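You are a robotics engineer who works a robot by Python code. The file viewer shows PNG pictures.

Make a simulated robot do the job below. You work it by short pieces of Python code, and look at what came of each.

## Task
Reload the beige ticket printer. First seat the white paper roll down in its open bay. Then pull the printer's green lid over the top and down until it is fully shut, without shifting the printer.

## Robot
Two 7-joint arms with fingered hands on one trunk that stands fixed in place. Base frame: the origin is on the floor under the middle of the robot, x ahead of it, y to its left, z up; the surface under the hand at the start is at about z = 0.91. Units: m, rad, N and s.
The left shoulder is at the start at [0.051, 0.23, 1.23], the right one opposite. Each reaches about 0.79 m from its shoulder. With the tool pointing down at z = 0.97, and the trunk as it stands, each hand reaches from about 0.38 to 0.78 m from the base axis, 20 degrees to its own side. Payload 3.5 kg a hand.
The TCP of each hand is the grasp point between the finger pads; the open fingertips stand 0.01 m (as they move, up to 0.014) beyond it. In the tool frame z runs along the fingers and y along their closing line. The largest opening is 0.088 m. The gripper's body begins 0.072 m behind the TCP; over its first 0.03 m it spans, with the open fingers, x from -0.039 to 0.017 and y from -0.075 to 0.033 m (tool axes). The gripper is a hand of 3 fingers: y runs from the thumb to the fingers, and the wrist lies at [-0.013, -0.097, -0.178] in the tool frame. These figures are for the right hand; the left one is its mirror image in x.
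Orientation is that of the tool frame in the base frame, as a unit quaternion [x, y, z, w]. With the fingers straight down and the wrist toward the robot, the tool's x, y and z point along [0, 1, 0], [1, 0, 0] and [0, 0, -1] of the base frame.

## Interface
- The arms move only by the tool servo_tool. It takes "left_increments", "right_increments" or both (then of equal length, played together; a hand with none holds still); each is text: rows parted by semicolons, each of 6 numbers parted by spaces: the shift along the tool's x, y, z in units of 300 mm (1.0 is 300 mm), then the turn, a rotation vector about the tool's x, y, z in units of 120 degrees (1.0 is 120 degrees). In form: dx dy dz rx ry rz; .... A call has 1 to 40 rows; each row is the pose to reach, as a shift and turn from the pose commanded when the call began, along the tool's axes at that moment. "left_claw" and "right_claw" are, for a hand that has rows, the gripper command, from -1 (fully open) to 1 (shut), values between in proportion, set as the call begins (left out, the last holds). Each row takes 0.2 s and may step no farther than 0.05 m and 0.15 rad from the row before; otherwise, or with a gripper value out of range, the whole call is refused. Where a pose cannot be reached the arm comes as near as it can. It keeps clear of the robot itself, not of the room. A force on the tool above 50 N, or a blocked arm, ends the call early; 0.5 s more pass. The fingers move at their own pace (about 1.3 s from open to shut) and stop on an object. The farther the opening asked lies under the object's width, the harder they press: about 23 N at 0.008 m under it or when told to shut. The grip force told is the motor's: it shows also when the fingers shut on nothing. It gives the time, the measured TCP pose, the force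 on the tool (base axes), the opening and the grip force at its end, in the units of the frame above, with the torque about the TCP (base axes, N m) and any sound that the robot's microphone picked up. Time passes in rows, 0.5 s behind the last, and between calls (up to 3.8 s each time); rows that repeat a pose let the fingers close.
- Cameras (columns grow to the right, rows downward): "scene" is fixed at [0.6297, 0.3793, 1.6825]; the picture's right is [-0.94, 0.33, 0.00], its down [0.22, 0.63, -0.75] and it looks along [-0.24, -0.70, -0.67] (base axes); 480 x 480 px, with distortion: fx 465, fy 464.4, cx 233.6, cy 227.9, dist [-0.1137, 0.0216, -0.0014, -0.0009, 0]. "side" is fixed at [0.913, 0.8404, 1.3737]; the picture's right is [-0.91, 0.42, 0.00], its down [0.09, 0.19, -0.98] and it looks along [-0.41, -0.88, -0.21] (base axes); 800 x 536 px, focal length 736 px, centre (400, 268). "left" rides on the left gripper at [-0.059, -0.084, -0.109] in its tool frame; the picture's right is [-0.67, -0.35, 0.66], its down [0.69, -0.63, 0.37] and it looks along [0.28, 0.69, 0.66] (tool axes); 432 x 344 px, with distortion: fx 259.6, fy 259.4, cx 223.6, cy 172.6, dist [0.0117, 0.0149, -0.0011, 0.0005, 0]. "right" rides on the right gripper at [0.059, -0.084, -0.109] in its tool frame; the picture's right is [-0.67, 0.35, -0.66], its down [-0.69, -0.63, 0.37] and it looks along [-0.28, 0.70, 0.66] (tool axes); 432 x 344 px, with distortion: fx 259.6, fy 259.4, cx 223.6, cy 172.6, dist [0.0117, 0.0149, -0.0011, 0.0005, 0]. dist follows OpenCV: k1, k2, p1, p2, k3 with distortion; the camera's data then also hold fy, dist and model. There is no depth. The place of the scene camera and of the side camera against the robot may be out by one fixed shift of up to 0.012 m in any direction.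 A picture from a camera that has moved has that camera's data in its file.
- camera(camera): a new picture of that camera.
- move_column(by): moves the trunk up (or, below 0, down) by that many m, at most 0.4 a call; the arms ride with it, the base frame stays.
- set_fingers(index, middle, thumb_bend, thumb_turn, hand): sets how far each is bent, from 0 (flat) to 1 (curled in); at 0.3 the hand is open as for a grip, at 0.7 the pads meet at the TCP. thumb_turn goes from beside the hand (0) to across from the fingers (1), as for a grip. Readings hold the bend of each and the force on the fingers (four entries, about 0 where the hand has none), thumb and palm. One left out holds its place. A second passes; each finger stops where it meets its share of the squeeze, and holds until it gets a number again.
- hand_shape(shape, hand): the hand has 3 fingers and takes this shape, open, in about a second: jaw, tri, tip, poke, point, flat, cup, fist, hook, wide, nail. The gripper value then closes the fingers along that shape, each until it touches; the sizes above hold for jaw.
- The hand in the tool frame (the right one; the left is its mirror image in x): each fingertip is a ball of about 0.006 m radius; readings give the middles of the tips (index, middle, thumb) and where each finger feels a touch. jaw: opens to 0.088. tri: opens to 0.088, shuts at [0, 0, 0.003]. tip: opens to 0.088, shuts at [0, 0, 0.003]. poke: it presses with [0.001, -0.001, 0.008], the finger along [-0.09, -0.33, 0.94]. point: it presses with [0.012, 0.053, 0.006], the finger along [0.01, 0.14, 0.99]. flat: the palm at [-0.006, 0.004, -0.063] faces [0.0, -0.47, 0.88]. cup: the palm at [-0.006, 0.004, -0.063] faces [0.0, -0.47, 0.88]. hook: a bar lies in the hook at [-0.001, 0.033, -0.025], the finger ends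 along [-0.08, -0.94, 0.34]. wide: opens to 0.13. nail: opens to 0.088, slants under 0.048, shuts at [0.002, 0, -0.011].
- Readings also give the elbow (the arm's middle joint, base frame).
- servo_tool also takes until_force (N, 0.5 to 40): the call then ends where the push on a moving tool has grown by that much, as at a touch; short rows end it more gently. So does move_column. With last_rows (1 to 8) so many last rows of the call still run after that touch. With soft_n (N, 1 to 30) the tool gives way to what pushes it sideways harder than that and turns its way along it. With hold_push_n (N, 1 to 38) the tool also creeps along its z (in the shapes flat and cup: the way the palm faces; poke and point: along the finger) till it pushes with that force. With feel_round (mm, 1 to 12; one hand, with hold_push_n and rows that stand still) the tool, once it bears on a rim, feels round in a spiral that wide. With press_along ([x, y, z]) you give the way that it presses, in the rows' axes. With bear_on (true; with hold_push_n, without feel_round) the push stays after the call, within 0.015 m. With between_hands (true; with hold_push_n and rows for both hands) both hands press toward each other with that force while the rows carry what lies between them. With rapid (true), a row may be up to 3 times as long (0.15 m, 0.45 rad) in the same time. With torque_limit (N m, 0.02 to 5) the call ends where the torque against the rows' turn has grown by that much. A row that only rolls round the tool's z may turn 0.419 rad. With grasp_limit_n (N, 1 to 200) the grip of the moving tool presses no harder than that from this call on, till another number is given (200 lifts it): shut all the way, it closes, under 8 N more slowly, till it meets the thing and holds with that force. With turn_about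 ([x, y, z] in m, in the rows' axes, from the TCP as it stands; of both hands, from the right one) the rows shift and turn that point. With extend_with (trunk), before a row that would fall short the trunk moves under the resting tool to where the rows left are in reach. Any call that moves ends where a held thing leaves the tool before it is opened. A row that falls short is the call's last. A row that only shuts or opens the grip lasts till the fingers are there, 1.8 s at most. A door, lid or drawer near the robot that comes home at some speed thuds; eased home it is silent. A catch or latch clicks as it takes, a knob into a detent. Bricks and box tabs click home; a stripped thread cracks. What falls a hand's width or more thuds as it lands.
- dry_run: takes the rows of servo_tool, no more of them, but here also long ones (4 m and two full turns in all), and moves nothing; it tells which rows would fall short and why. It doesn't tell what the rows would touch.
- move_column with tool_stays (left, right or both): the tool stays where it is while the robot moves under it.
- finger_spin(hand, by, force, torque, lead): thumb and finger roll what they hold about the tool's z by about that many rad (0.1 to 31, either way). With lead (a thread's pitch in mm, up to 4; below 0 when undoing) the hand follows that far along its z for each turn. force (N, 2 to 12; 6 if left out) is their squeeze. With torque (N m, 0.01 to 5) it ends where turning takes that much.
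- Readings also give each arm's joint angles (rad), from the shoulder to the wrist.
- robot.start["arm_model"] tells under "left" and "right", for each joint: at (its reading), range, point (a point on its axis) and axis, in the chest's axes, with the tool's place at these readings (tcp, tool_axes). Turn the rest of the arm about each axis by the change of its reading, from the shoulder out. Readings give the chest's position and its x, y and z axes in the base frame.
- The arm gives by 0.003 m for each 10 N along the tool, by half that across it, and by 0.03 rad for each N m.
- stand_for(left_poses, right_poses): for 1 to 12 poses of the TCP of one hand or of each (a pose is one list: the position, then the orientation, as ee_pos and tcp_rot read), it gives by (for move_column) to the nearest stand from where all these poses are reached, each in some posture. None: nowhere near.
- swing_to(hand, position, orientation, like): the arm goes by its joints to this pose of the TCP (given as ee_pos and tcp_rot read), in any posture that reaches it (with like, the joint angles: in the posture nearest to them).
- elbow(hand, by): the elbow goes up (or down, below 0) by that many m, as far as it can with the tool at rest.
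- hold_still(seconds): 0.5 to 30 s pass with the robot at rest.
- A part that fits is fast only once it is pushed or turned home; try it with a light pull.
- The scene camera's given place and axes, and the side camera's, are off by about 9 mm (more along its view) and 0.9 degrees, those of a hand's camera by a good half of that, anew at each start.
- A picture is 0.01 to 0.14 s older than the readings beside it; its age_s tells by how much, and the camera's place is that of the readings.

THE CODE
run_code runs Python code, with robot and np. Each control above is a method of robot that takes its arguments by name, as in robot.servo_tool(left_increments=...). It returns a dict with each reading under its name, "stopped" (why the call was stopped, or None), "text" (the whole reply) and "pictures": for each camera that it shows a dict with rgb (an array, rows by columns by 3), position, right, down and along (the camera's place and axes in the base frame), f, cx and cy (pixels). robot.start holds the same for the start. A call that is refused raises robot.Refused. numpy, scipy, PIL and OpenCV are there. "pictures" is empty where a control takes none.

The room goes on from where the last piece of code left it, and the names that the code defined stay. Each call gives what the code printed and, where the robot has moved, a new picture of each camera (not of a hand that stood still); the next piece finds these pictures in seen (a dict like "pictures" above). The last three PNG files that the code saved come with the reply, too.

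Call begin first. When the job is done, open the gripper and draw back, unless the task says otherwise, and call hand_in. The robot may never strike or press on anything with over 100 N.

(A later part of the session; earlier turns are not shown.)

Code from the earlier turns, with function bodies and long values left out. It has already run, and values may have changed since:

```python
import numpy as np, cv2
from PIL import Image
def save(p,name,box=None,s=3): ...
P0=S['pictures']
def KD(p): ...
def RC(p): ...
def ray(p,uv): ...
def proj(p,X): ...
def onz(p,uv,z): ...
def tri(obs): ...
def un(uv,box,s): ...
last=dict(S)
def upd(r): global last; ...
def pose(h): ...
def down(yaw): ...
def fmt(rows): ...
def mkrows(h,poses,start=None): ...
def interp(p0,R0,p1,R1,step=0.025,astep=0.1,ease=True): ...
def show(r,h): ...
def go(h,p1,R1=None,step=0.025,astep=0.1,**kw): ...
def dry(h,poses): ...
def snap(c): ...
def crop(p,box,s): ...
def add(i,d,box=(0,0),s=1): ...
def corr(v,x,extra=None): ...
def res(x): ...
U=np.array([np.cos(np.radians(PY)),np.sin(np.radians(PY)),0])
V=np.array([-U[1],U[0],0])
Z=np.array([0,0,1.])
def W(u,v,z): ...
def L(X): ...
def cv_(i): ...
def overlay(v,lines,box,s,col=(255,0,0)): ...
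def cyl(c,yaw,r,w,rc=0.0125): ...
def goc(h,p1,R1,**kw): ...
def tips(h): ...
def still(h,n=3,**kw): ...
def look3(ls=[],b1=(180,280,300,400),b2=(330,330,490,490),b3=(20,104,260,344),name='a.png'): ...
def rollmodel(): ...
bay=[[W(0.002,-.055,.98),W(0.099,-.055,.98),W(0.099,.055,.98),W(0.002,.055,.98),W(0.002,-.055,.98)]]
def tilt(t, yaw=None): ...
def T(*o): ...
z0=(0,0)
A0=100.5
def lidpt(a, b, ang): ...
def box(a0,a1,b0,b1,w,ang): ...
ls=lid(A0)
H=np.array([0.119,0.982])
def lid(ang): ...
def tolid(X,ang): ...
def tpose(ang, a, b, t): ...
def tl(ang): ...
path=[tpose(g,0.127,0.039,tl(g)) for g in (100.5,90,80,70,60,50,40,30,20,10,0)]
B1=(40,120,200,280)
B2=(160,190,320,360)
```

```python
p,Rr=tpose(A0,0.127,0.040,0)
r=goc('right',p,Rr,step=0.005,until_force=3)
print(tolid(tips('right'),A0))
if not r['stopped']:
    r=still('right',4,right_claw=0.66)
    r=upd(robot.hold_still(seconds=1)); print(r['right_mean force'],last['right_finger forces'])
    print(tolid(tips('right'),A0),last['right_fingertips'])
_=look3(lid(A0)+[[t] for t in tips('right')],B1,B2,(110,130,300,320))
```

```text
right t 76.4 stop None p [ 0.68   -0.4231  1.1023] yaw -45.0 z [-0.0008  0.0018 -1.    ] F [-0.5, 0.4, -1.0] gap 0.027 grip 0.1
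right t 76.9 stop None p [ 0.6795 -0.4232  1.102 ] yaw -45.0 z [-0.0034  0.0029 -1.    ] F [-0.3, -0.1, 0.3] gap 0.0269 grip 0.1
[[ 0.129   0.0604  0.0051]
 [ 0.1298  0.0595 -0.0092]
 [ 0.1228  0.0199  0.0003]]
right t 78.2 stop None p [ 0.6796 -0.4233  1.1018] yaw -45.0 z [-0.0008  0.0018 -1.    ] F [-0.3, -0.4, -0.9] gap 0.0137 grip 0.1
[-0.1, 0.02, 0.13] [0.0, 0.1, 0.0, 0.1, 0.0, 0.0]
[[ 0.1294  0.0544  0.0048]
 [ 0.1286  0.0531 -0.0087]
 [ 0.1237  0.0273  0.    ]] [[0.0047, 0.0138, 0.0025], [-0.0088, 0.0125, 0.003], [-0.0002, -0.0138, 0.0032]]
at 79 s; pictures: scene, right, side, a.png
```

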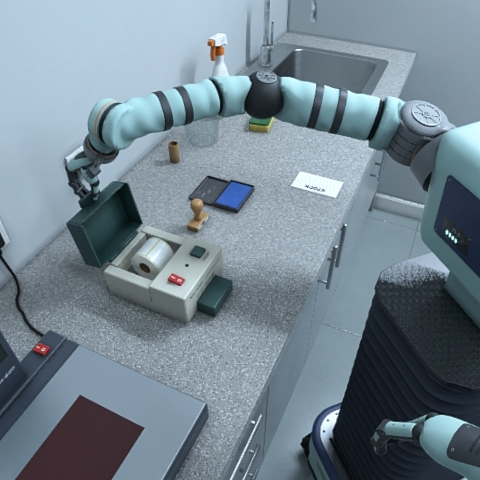

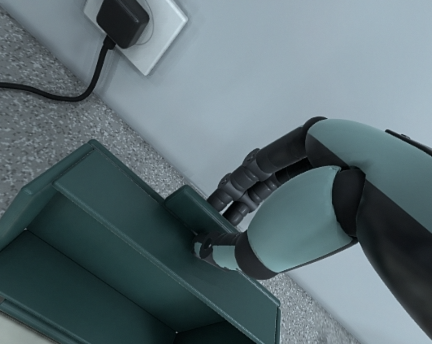

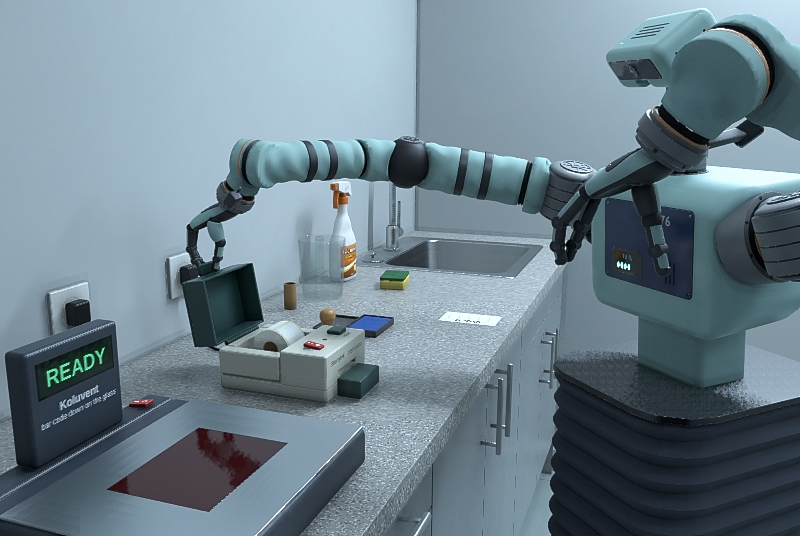

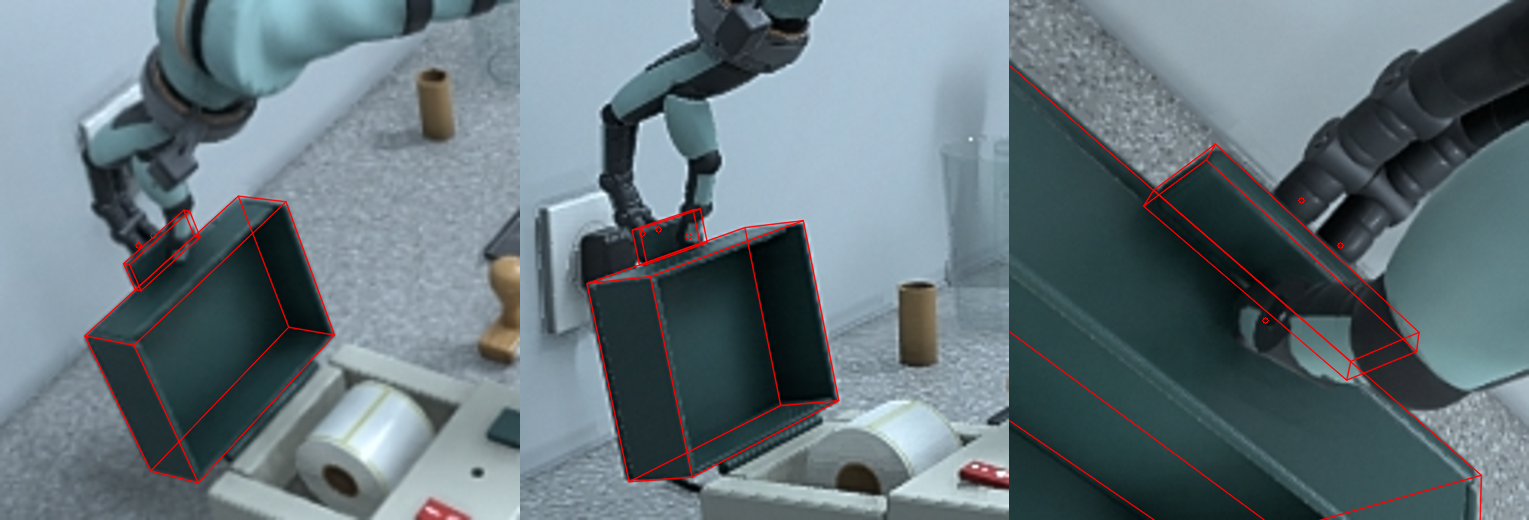

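```python
def arc(g0,g1,dg=1.5,a=0.127,b=0.0355,**kw):
    n=int(np.ceil(abs(g1-g0)/dg)); gs=np.linspace(g0,g1,n+1)[1:]
    ps=[tpose(g,a,b,tl(g)) for g in gs]
    r=upd(robot.servo_tool(right_increments=fmt(mkrows('right',ps)),**kw)); show(r,'right')
    print([l for l in r['text'].split('\n') if 'sound' in l or 'hear' in l or 'touch' in l])
    r2=upd(robot.hold_still(seconds=1)); F=np.array(r2['right_mean force']); print('F uvz',F@U,F@V,F[2],last['right_finger forces'])
    print(tolid(tips('right'),g1)); return r
r=arc(103,80,until_force=4)
B1=(50,130,230,310);B2=(170,210,370,410)
_=look3(lid(80)+bay+[[t] for t in tips('right')],B1,B2,(110,130,300,320))
```

```text
right t 82.8 stop None p [ 0.6448 -0.3875  1.1154] yaw -44.4 z [-0.0018 -0.0008 -1.    ] F [-0.4, -1.0, -0.4] gap 0.0133 grip 0.0
[]
F uvz 0.4448896715675571 -0.10850428624027339 0.05 [0.2, 0.0, 0.0, 0.0, 0.1, 0.0]
[[ 0.1227  0.0494  0.006 ]
 [ 0.123   0.0494 -0.0071]
 [ 0.1284  0.0222  0.0008]]
at 84 s; pictures: scene, right, side, a.png
```

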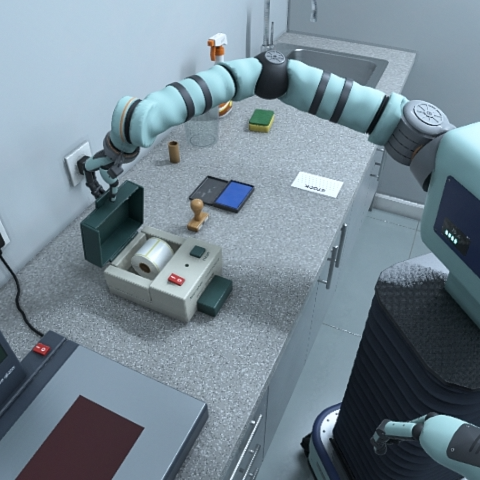

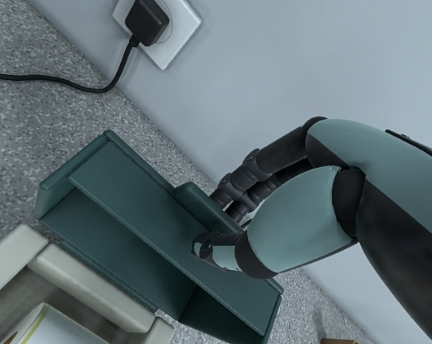

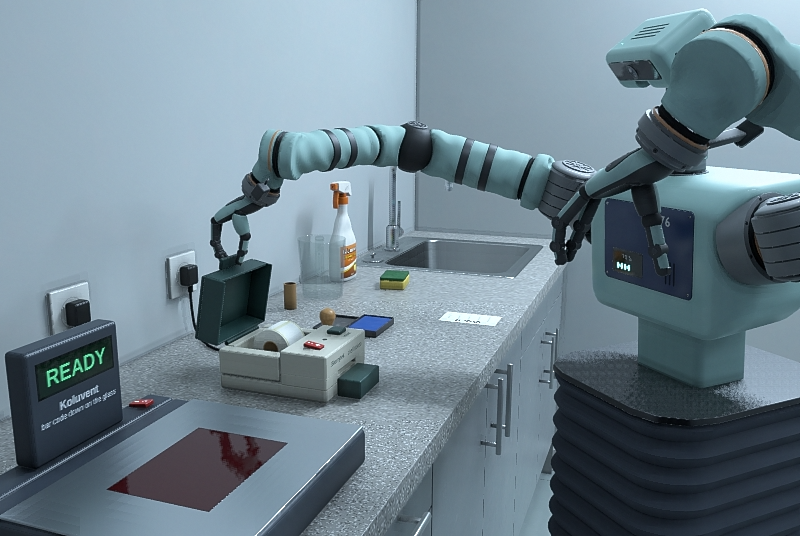

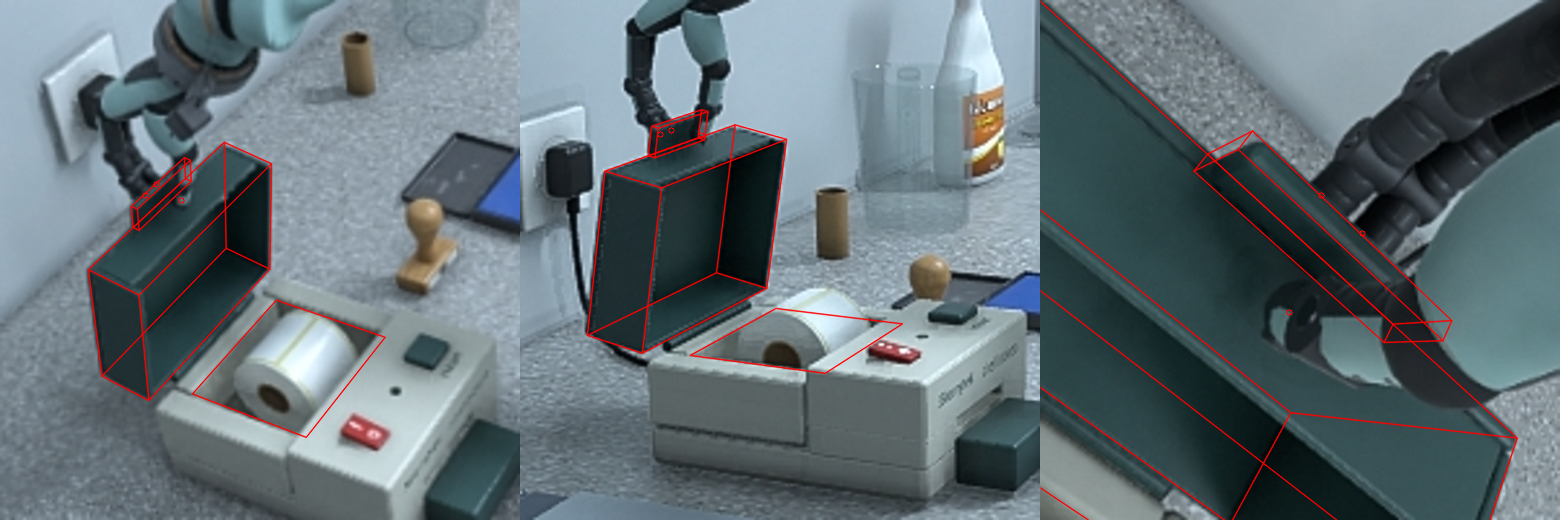

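```python
r=arc(80,45,a=0.1245,until_force=4)
_=look3(lid(45)+bay+[[t] for t in tips('right')],B1,B2,(110,130,300,320))
```

```text
right t 89.0 stop None p [ 0.5884 -0.3327  1.0988] yaw -44.7 z [ 0.3574 -0.3549 -0.8639] F [-0.6, 0.0, 0.7] gap 0.0151 grip 0.1
['right_touch: [[0.0051, 0.0089, 0.0049], -, -]']
F uvz 0.2692387377979069 0.09752180304419072 0.25 [0.3, 0.1, 0.1, 0.0, 0.0, 0.1]
[[ 0.1232  0.0485  0.0053]
 [ 0.1219  0.0488 -0.008 ]
 [ 0.129   0.0222  0.0002]]
at 90 s; pictures: scene, right, side, a.png
```

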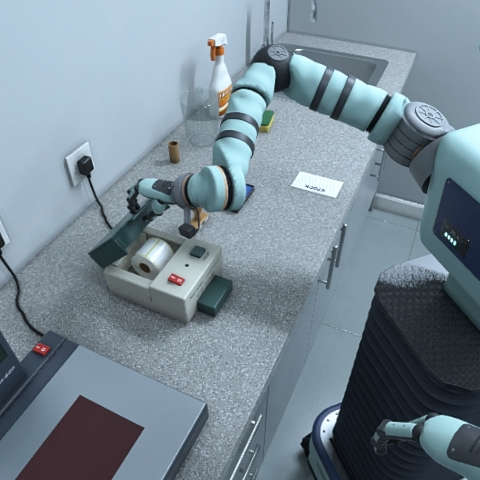

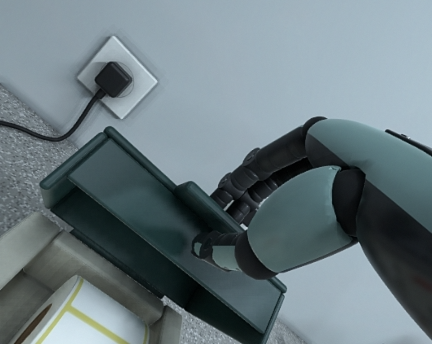

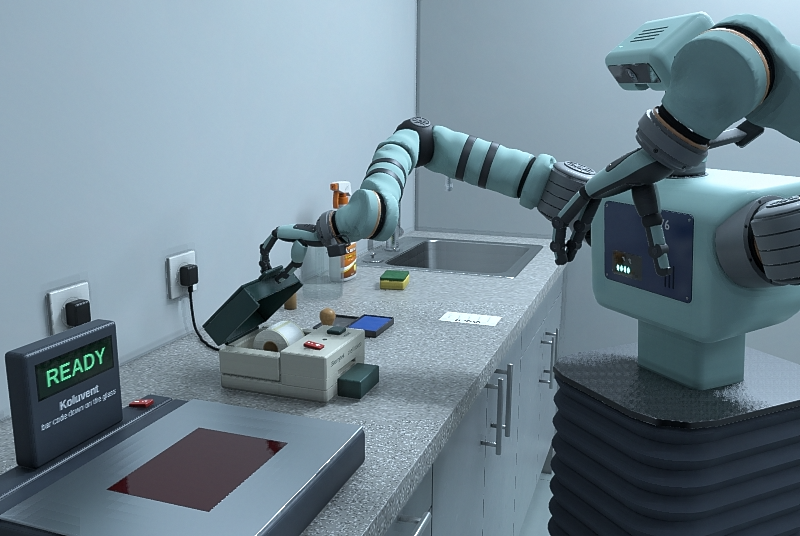

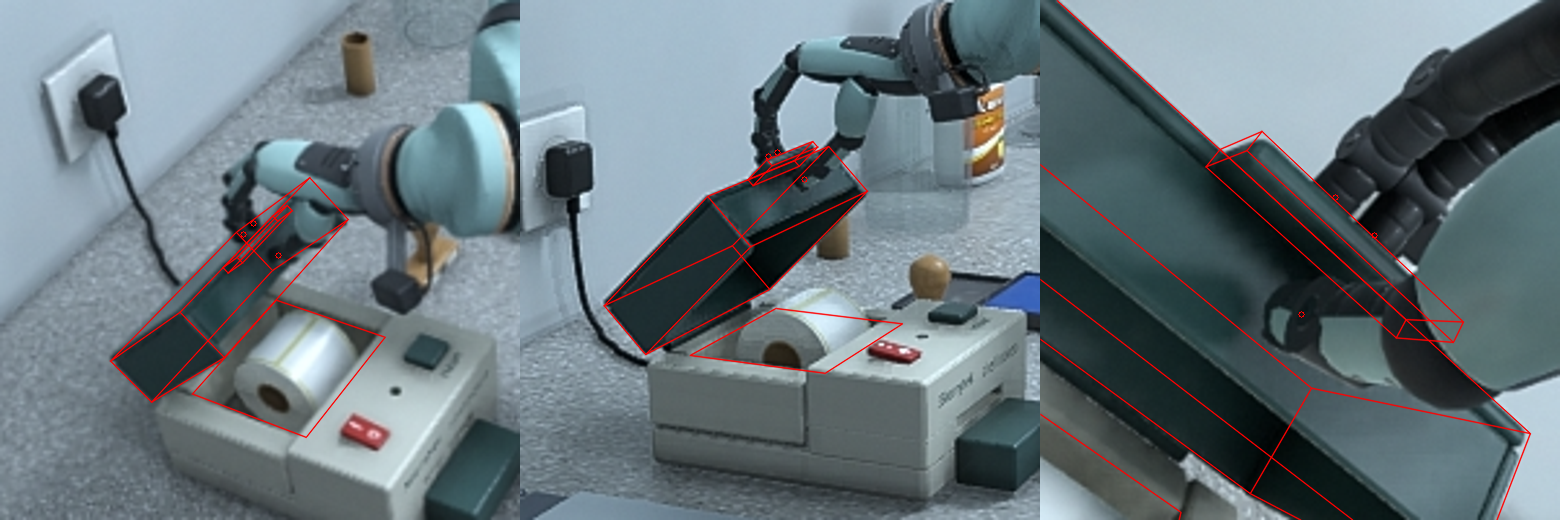

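```python
def arc2(g0,g1,ab0,ab1,dg=1.5,**kw):
    n=int(np.ceil(abs(g1-g0)/dg)); ss=np.linspace(0,1,n+1)[1:]
    ps=[]
    for s in ss:
        g=g0+(g1-g0)*s; ab=np.array(ab0)*(1-s)+np.array(ab1)*s; ps.append(tpose(g,ab[0],ab[1],tl(g)))
    r=upd(robot.servo_tool(right_increments=fmt(mkrows('right',ps)),**kw)); show(r,'right')
    print([l for l in r['text'].split('\n') if not l.startswith(('left','right_','chest','trunk','time')) or 'touch' in l])
    r2=upd(robot.hold_still(seconds=1)); F=np.array(r2['right_mean force']); print('F uvz',F@U,F@V,F[2],last['right_finger forces'])
    print(tolid(tips('right'),g1),L(tips('right'))); return r
r=arc2(45,20,(0.1255,0.0355),(0.1215,0.037),until_force=4)
B1=(70,160,250,340);B2=(190,230,390,410)
_=look3(lid(20)+[[t] for t in tips('right')],B1,B2,(60,104,300,344))
```

```text
right t 93.8 stop None p [ 0.5621 -0.3078  1.0589] yaw -44.8 z [ 0.4351 -0.4296 -0.7913] F [-0.2, 0.5, 0.6] gap 0.0151 grip 0.2
["right joints allow a turn about the tool's z of: [0.0, -1.745]"]
F uvz 0.005560572288275972 -0.2758062363976327 0.06 [0.1, 0.0, 0.1, 0.0, 0.0, 0.1]
[[ 0.113   0.0478  0.0046]
 [ 0.1117  0.0476 -0.0087]
 [ 0.1264  0.0244 -0.0005]] [[ 0.0291  0.0046  1.0655]
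 [ 0.0303 -0.0087  1.0649]
 [ 0.0086 -0.0005  1.0481]]
at 95 s; pictures: scene, right, side, a.png
```

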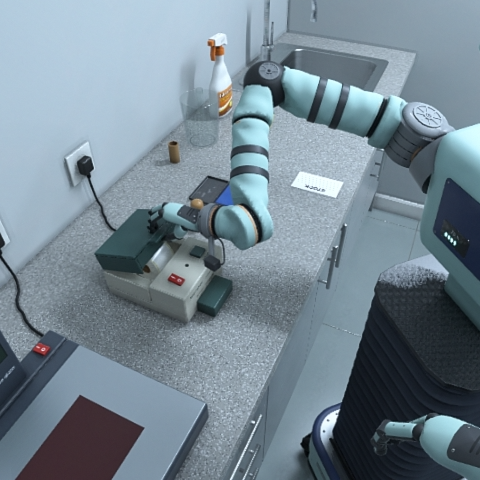

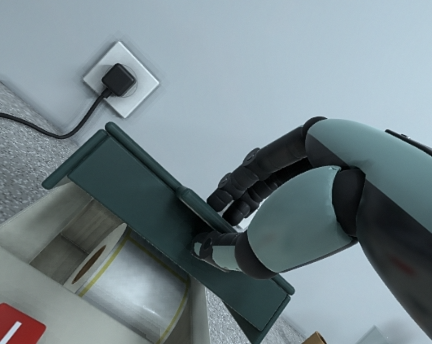

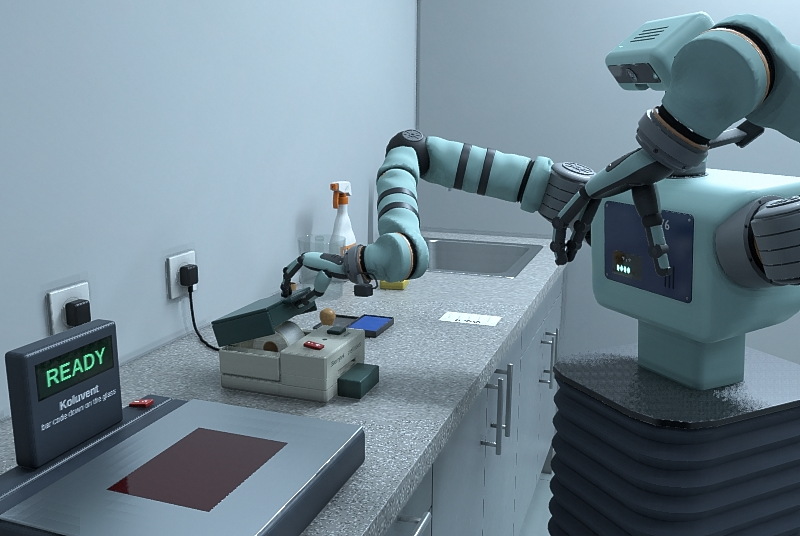

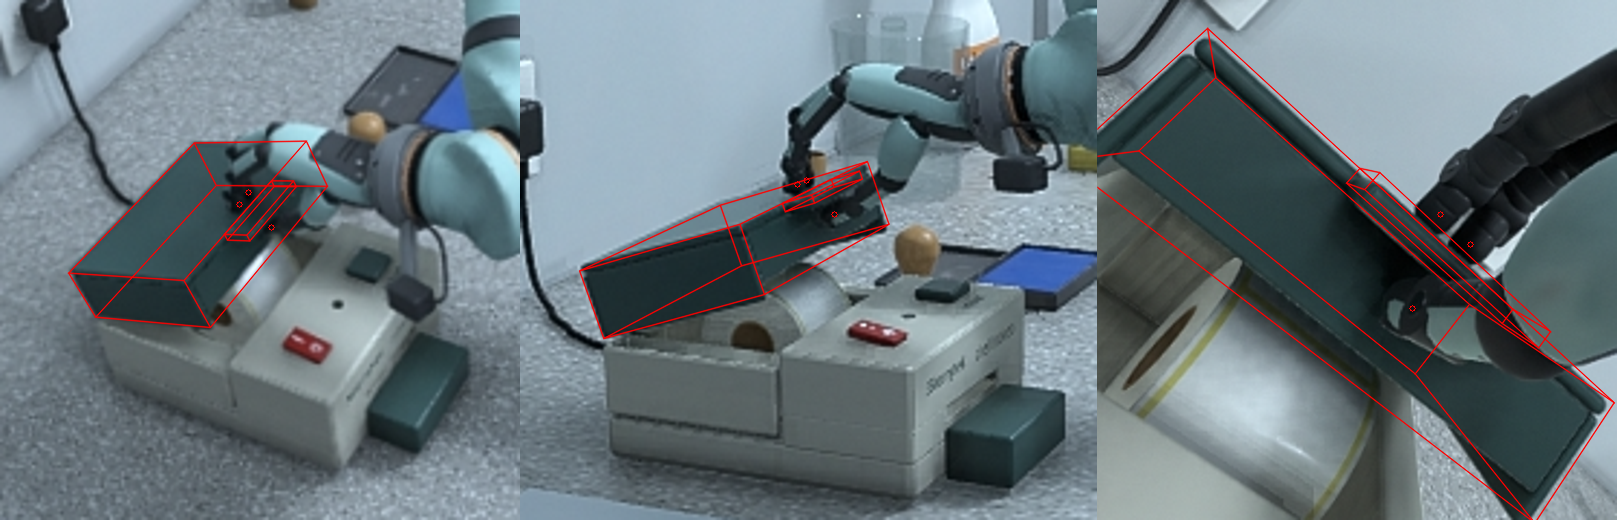

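```python
sA=snap('side'); vA=snap('right')
r=still('right',4,right_claw=0.48)
r=upd(robot.hold_still(seconds=2)); print(r['right_mean force'],last['right_finger forces'],tolid(tips('right'),19.5))
sB=snap('side'); vB=snap('right')
Image.fromarray(np.vstack([np.hstack([crop(q,(200,240,380,360),4) for q in (sA,sB)]),np.hstack([crop(q,(60,110,360,310),2.4) for q in (vA,vB)])])).save('a.png')
```

```text
right t 95.9 stop None p [ 0.5622 -0.3078  1.0591] yaw -44.8 z [ 0.4351 -0.4296 -0.7913] F [0.4, -0.2, -0.2] gap 0.0217 grip 0.0
[-0.06, 0.13, 0.18] [0.1, 0.0, 0.1, 0.0, 0.1, 0.0] [[ 0.1099  0.052   0.0042]
 [ 0.1093  0.0522 -0.0095]
 [ 0.1286  0.0217 -0.0007]]
at 98 s; pictures: scene, right, side, a.png
```

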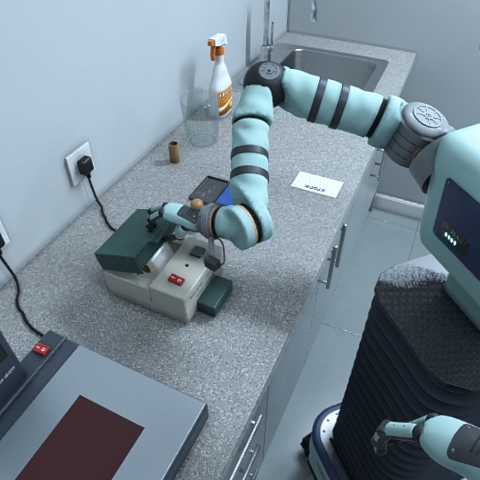

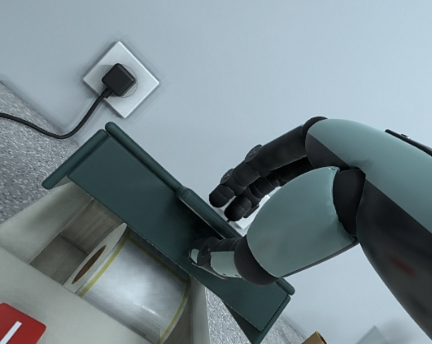

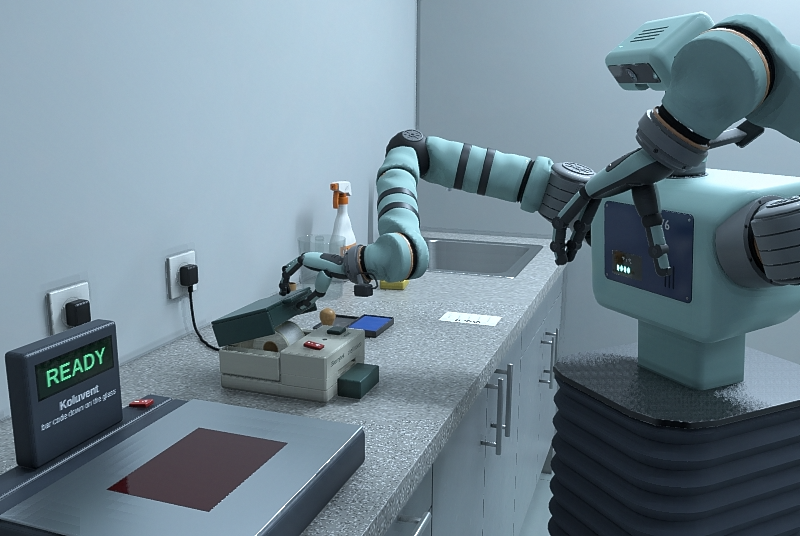

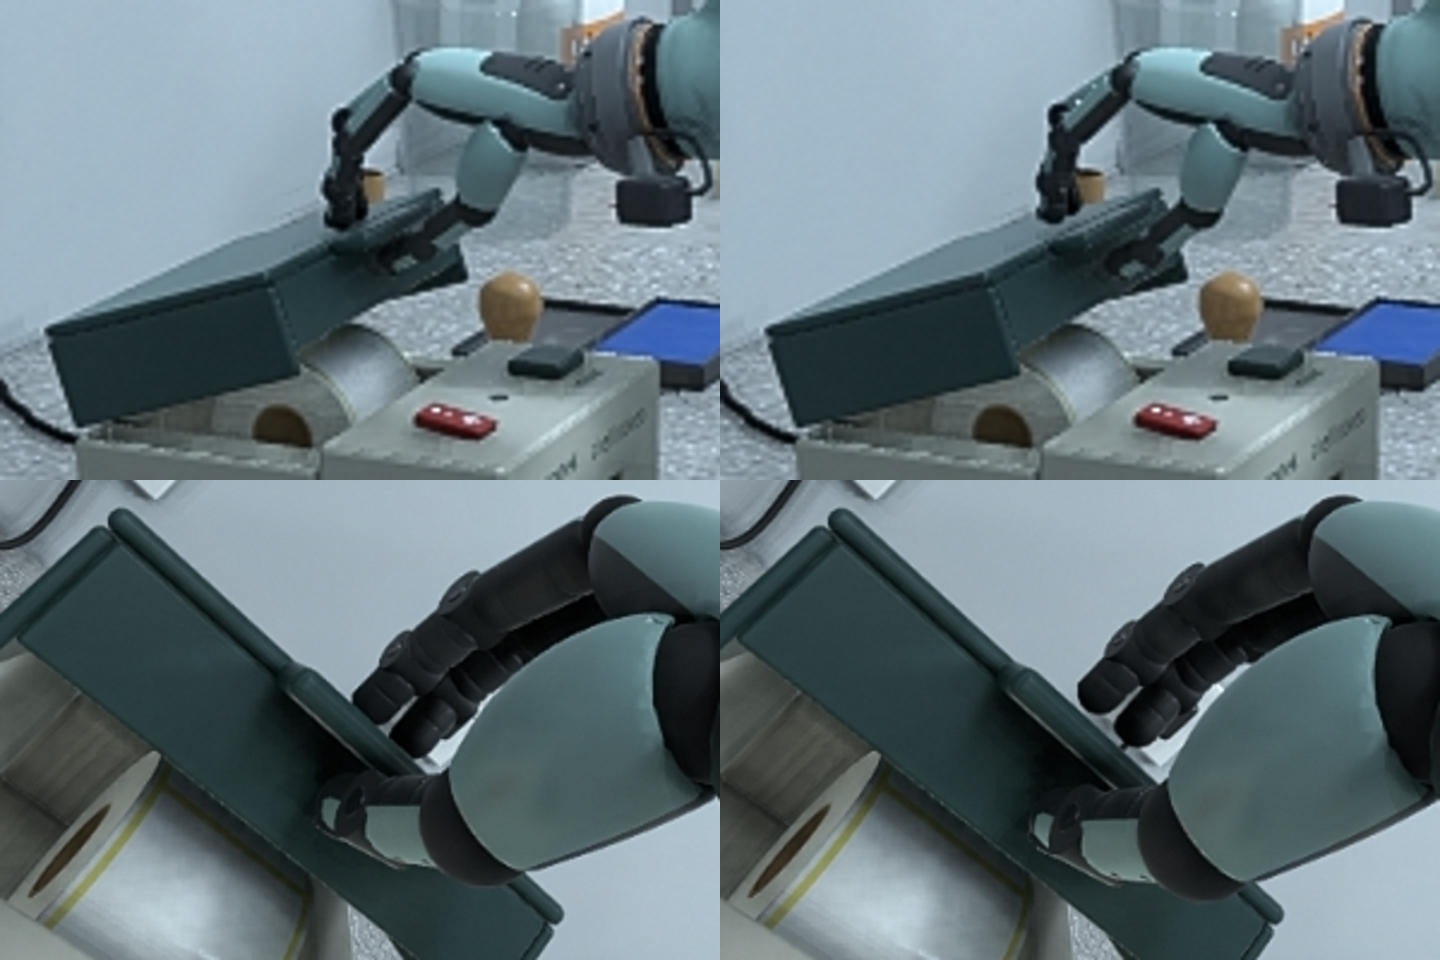

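```python
p,Rr=pose('right'); g=19.5
adir=-np.cos(np.radians(g))*U+np.sin(np.radians(g))*Z
r=go('right',p+adir*0.028,Rr,step=0.006,until_force=3)
print(tolid(tips('right'),g))
if not r['stopped']:
    p,Rr=pose('right')
    r=go('right',p+[0,0,0.045],tilt(25),step=0.01,until_force=3)
if not r['stopped']:
    q=lidpt(0.098,0.072,g)
    r=goc('right',W(q[0],0,q[1]),tilt(8),step=0.012,right_claw=1)
    print(tolid(tips('right'),g),last['right_fingertips'],last['right_joint angles'])
_=look3(lid(g)+[[t] for t in tips('right')],B1,B2,(60,104,300,344))
```

```text
right t 99.8 stop None p [ 0.543  -0.2876  1.0695] yaw -45.0 z [ 0.4402 -0.4351 -0.7854] F [0.5, -0.4, 0.2] gap 0.0218 grip 0.1
[[ 0.1398  0.0526  0.005 ]
 [ 0.1392  0.0528 -0.0087]
 [ 0.1582  0.0221  0.0002]]
right t 102.1 stop None p [ 0.5441 -0.2887  1.1149] yaw -44.6 z [ 0.3001 -0.2976 -0.9063] F [-0.7, 0.9, 0.3] gap 0.0218 grip 0.0
right t 104.2 stop None p [ 0.5851 -0.3295  1.0808] yaw -44.8 z [ 0.0988 -0.0972 -0.9903] F [-0.4, 0.1, 0.4] gap 0.0 grip 14.3
right t 104.7 stop None p [ 0.5853 -0.3297  1.0812] yaw -44.8 z [ 0.0969 -0.098  -0.9905] F [-0.1, 0.5, 0.1] gap 0.0 grip 13.5
[[ 0.0928  0.0687  0.0018]
 [ 0.0946  0.0701 -0.0101]
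 [ 0.0984  0.068  -0.002 ]] [[0.0014, 0.0046, 0.0041], [-0.0105, 0.0037, 0.0021], [-0.0024, -0.0007, 0.0022]] [1.428, 1.173, -1.187, 1.689, 1.508, -1.953, 2.231]
at 105 s; pictures: scene, right, side, a.png
```

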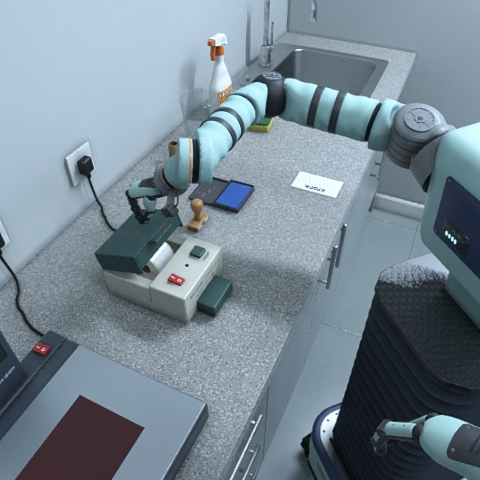

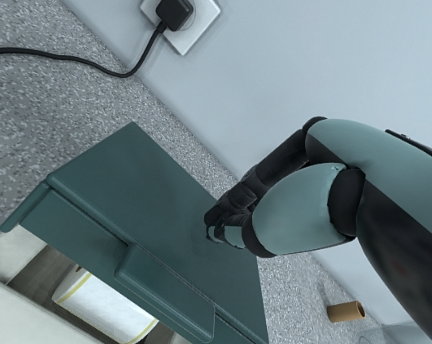

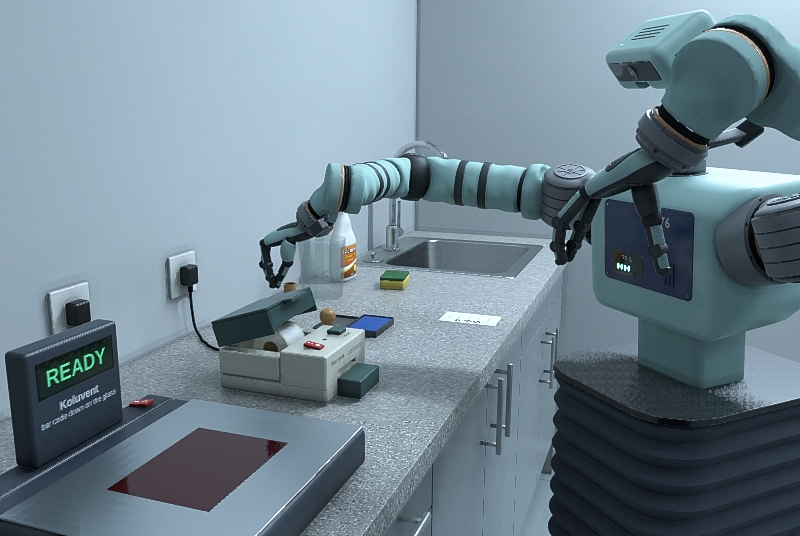

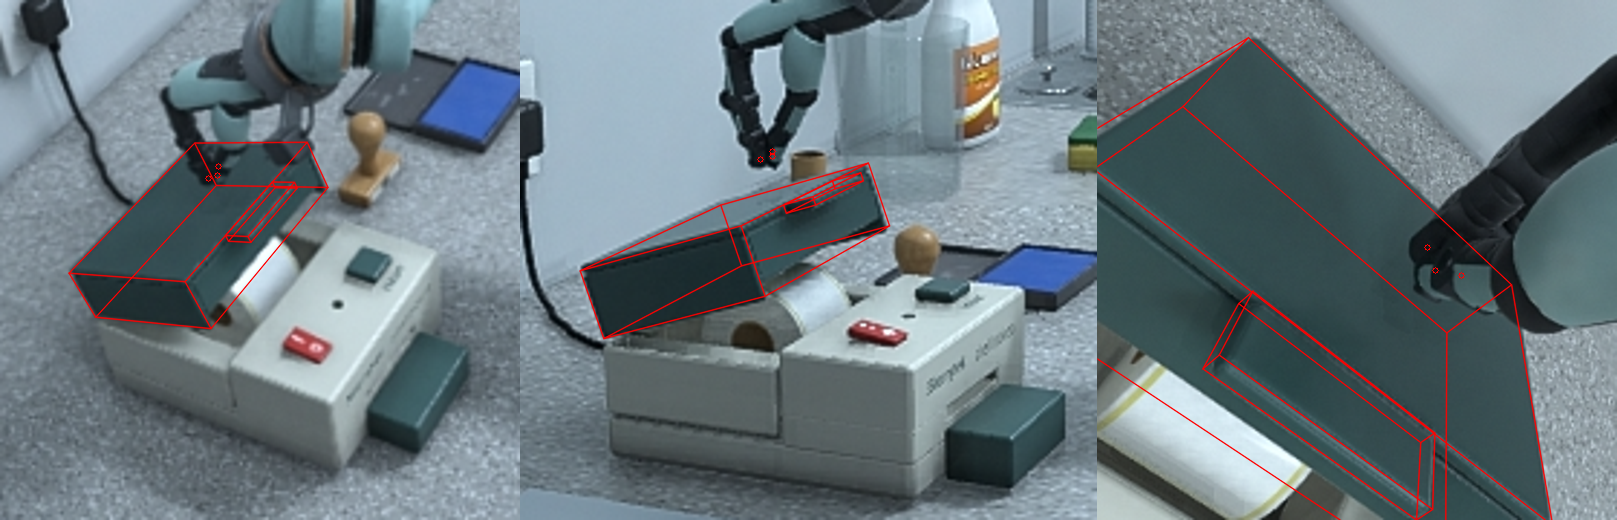

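```python
ps=[tpose(19.5,0.098,b,8) for b in np.linspace(0.066,0.052,4)]+[tpose(g,0.098,0.049,8) for g in np.arange(19,-2.1,-1.0)]
r=upd(robot.servo_tool(right_increments=fmt(mkrows('right',ps)),until_force=4)); show(r,'right')
print([l for l in r['text'].split('\n') if not l.startswith(('left','right_','chest','trunk','time')) or 'touch' in l])
r2=upd(robot.hold_still(seconds=1)); F=np.array(r2['right_mean force']); print('F uvz',F@U,F@V,F[2],last['right_finger forces'])
print(tolid(tips('right'),0))
_=look3(lid(0),B1,B2,(0,104,300,344))
```

```text
right t 110.2 stop stopped in row 25 (right hand): the force on the tool changed by as much as was asked; the commanded pose now lies on the row's line, as far along as the tool got p [ 0.5645 -0.3095  1.0372] yaw -44.8 z [ 0.0988 -0.0972 -0.9903] F [0.0, 0.6, 1.4] gap 0.0 grip 13.9
["right joints allow a turn about the tool's z of: [0.524, -3.142]", 'heard: click', "stopped in row 25 (right hand): the force on the tool changed by as much as was asked; the commanded pose now lies on the row's line, as far along as the tool got"]
F uvz 0.12148437169950191 0.23268336303392484 1.52 [0.1, 0.0, 0.1, 0.0, 0.0, 0.1]
[[ 0.0936  0.0519  0.0027]
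 [ 0.0947  0.0527 -0.0086]
 [ 0.099   0.0529 -0.0024]]
at 111 s; pictures: scene, right, side, a.png
```

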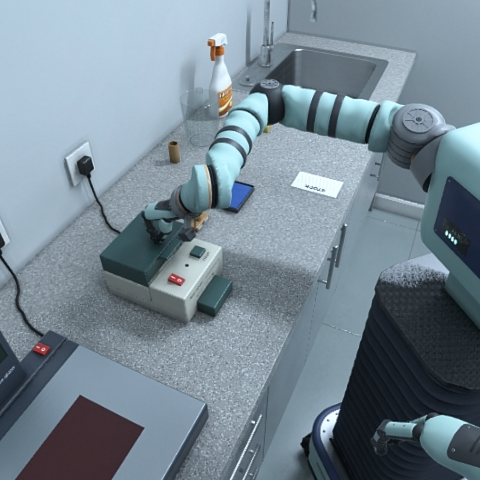

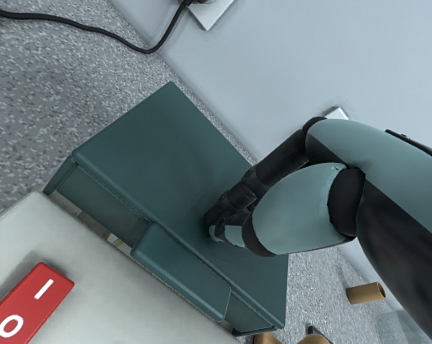

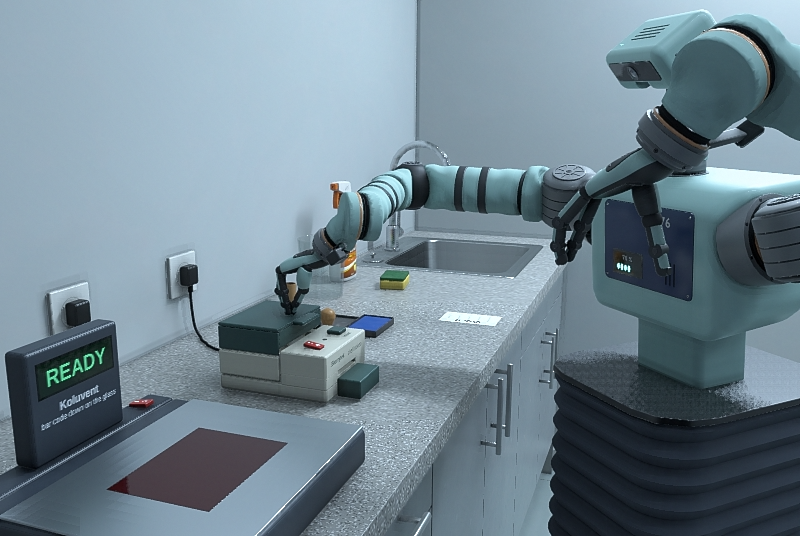

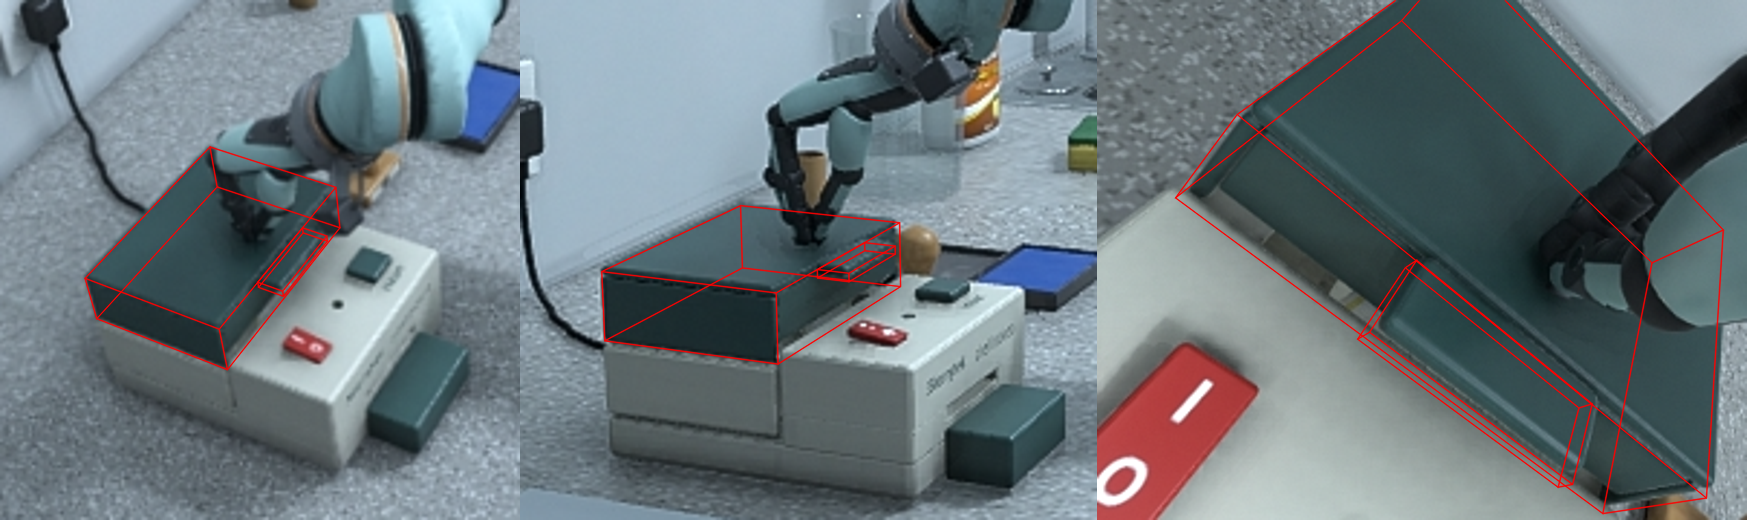

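```python
vA=snap('side')
p,Rr=pose('right')
ps=[(p-Z*d,Rr) for d in np.arange(0.0007,0.0071,0.0007)]
r=upd(robot.servo_tool(right_increments=fmt(mkrows('right',ps)),until_force=8)); show(r,'right')
print([l for l in r['text'].split('\n') if not l.startswith(('left','right_','chest','trunk','time')) or 'touch' in l])
r2=upd(robot.hold_still(seconds=1)); F=np.array(r2['right_mean force']); print('F uvz',F@U,F@V,F[2],tolid(tips('right'),0))
vB=snap('side')
p,Rr=pose('right')
r=go('right',p+[0,0,0.04],Rr,step=0.008); print([l for l in r['text'].split('\n') if 'heard' in l])
r=goc('right',W(-0.03,-0.09,1.17),down(0),step=0.02,right_claw=-1)
vC=snap('side')
Image.fromarray(np.vstack([crop(q,(200,290,390,410),4) for q in (vA,vB,vC)])).save('a.png')
```

```text
right t 112.9 stop stopped in row 6 (right hand): the force on the tool changed by as much as was asked; the commanded pose now lies on the row's line, as far along as the tool got p [ 0.5663 -0.3102  1.0372] yaw -44.8 z [ 0.0988 -0.0972 -0.9903] F [-0.1, -0.4, 1.1] gap 0.0 grip 14.1
["right joints allow a turn about the tool's z of: [0.524, -3.142]", "stopped in row 6 (right hand): the force on the tool changed by as much as was asked; the commanded pose now lies on the row's line, as far along as the tool got"]
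F uvz 0.31954875672223276 0.24574090436326487 1.53 [[ 0.09    0.051   0.0027]
 [ 0.0905  0.0519 -0.0091]
 [ 0.0957  0.0517 -0.0032]]
right t 115.9 stop None p [ 0.5658 -0.3094  1.0766] yaw -44.8 z [ 0.0988 -0.0972 -0.9903] F [0.4, -0.4, 0.1] gap 0.0 grip 14.7
[]
right t 118.5 stop None p [ 0.4663 -0.3398  1.1693] yaw 0.2 z [-0.0028 -0.0028 -1.    ] F [-0.3, 0.0, -0.7] gap 0.082 grip 0.1
right t 119.0 stop None p [ 0.466  -0.34    1.1694] yaw 0.2 z [-0.0028 -0.0028 -1.    ] F [-0.2, -0.1, 0.3] gap 0.082 grip 0.0
at 119 s; pictures: scene, right, side, a.png
```

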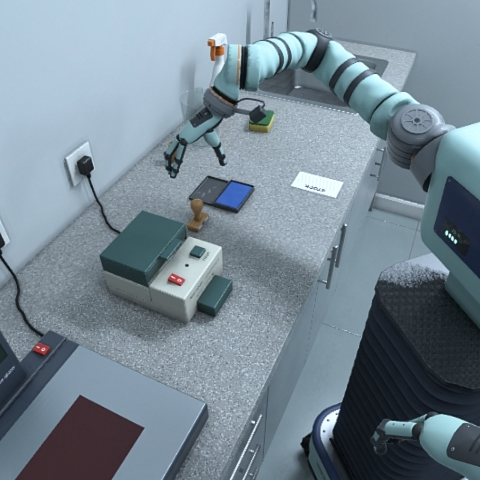

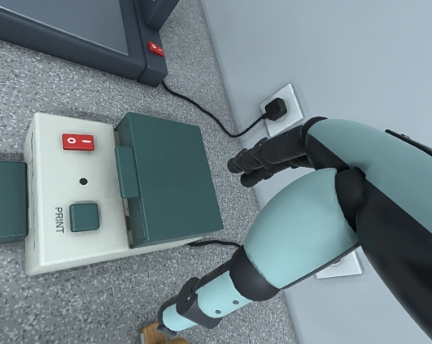

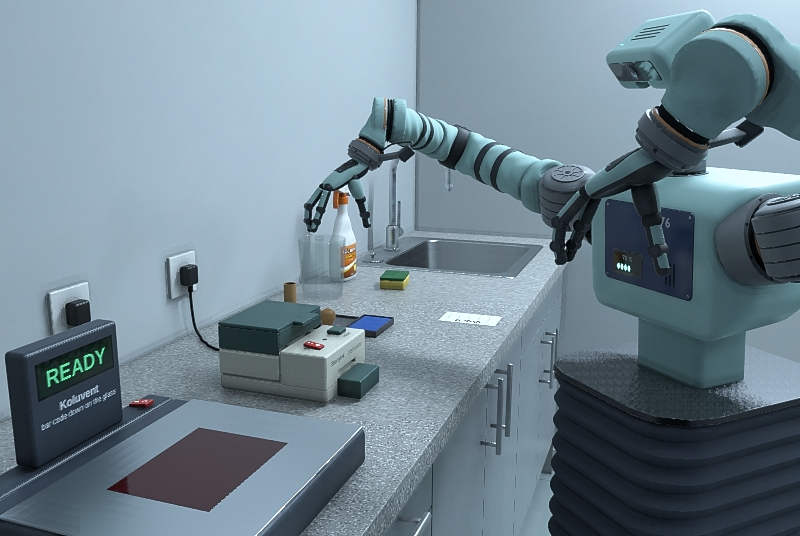

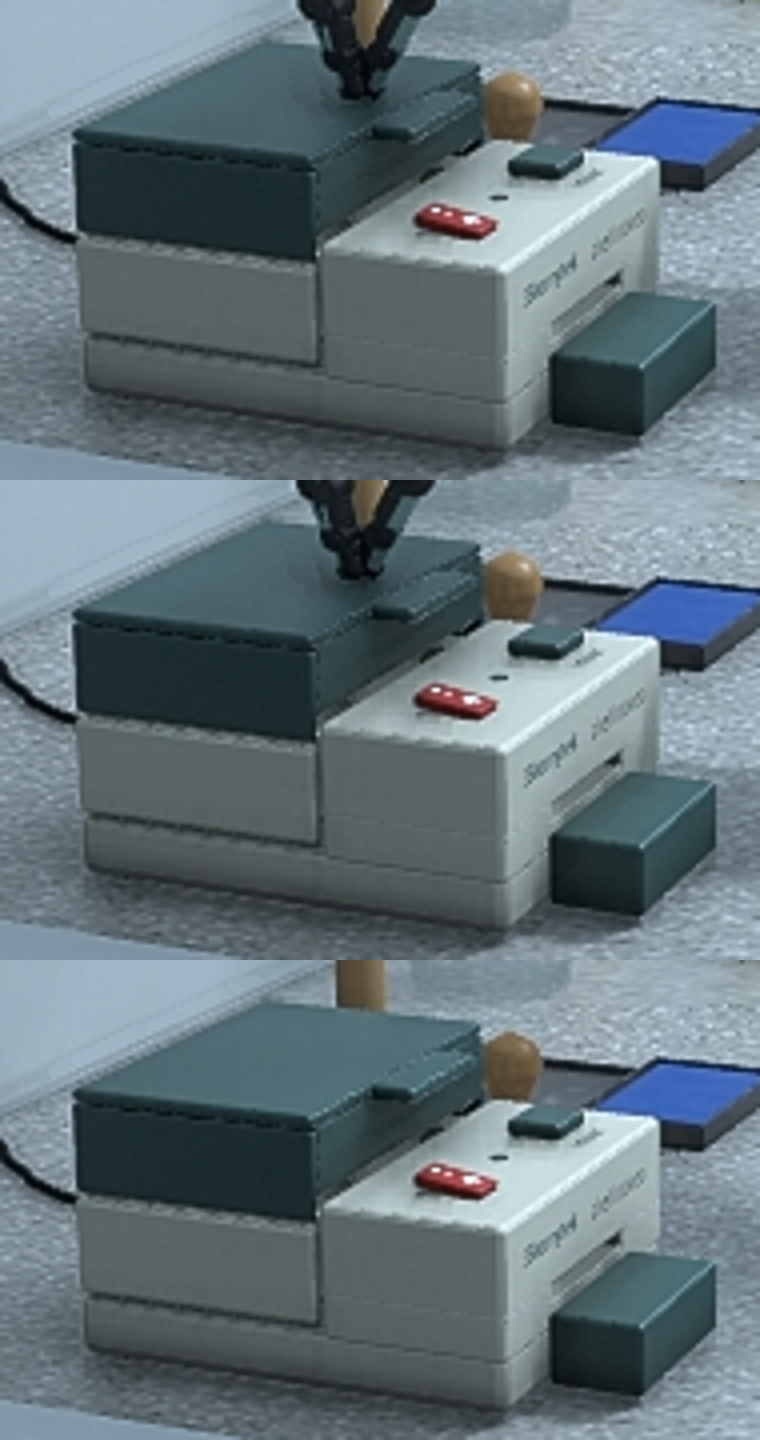

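```python
r=goc('right',[0.41,-0.38,1.24],down(0),step=0.02)
r=upd(robot.hold_still(seconds=3)); print([l for l in r['text'].split('\n') if 'heard' in l])
s1=snap('scene'); s2=snap('side')
def gray(p): return cv2.cvtColor(np.asarray(p['rgb']).astype(np.uint8),cv2.COLOR_RGB2GRAY).astype(np.float32)
for nm,a_,b_,bx in (('scene front',P0['scene'],s1,(165,262,235,325)),('side front',P0['side'],s2,(295,342,380,405)),('side rear',P0['side'],s2,(212,360,280,400))):
    A_=gray(a_)[bx[1]:bx[3],bx[0]:bx[2]].copy(); B_=gray(b_)[bx[1]:bx[3],bx[0]:bx[2]].copy()
    cc,w=cv2.findTransformECC(A_,B_,np.eye(2,3,dtype=np.float32),cv2.MOTION_TRANSLATION); print(nm,round(cc,3),w[:,2])
Image.fromarray(np.vstack([np.hstack([crop(q,(60,130,300,340),3) for q in (P0['scene'],s1)]),np.hstack([crop(q,(170,250,410,410),3) for q in (P0['side'],s2)])])).save('a.png')
```

```text
right t 120.9 stop None p [ 0.4107 -0.3789  1.2427] yaw 0.0 z [ 0.      0.0057 -1.    ] F [-0.3, 1.2, 0.3] gap 0.082 grip 0.0
right t 121.4 stop None p [ 0.4104 -0.3789  1.2427] yaw 0.0 z [ 0.      0.0057 -1.    ] F [0.1, 0.1, 0.1] gap 0.082 grip 0.1
[]
scene front 0.975 [0.1633 0.1012]
side front 0.99 [0.0219 0.0115]
side rear 0.977 [0.319  0.0191]
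at 124 s; pictures: scene, right, side, a.png
```

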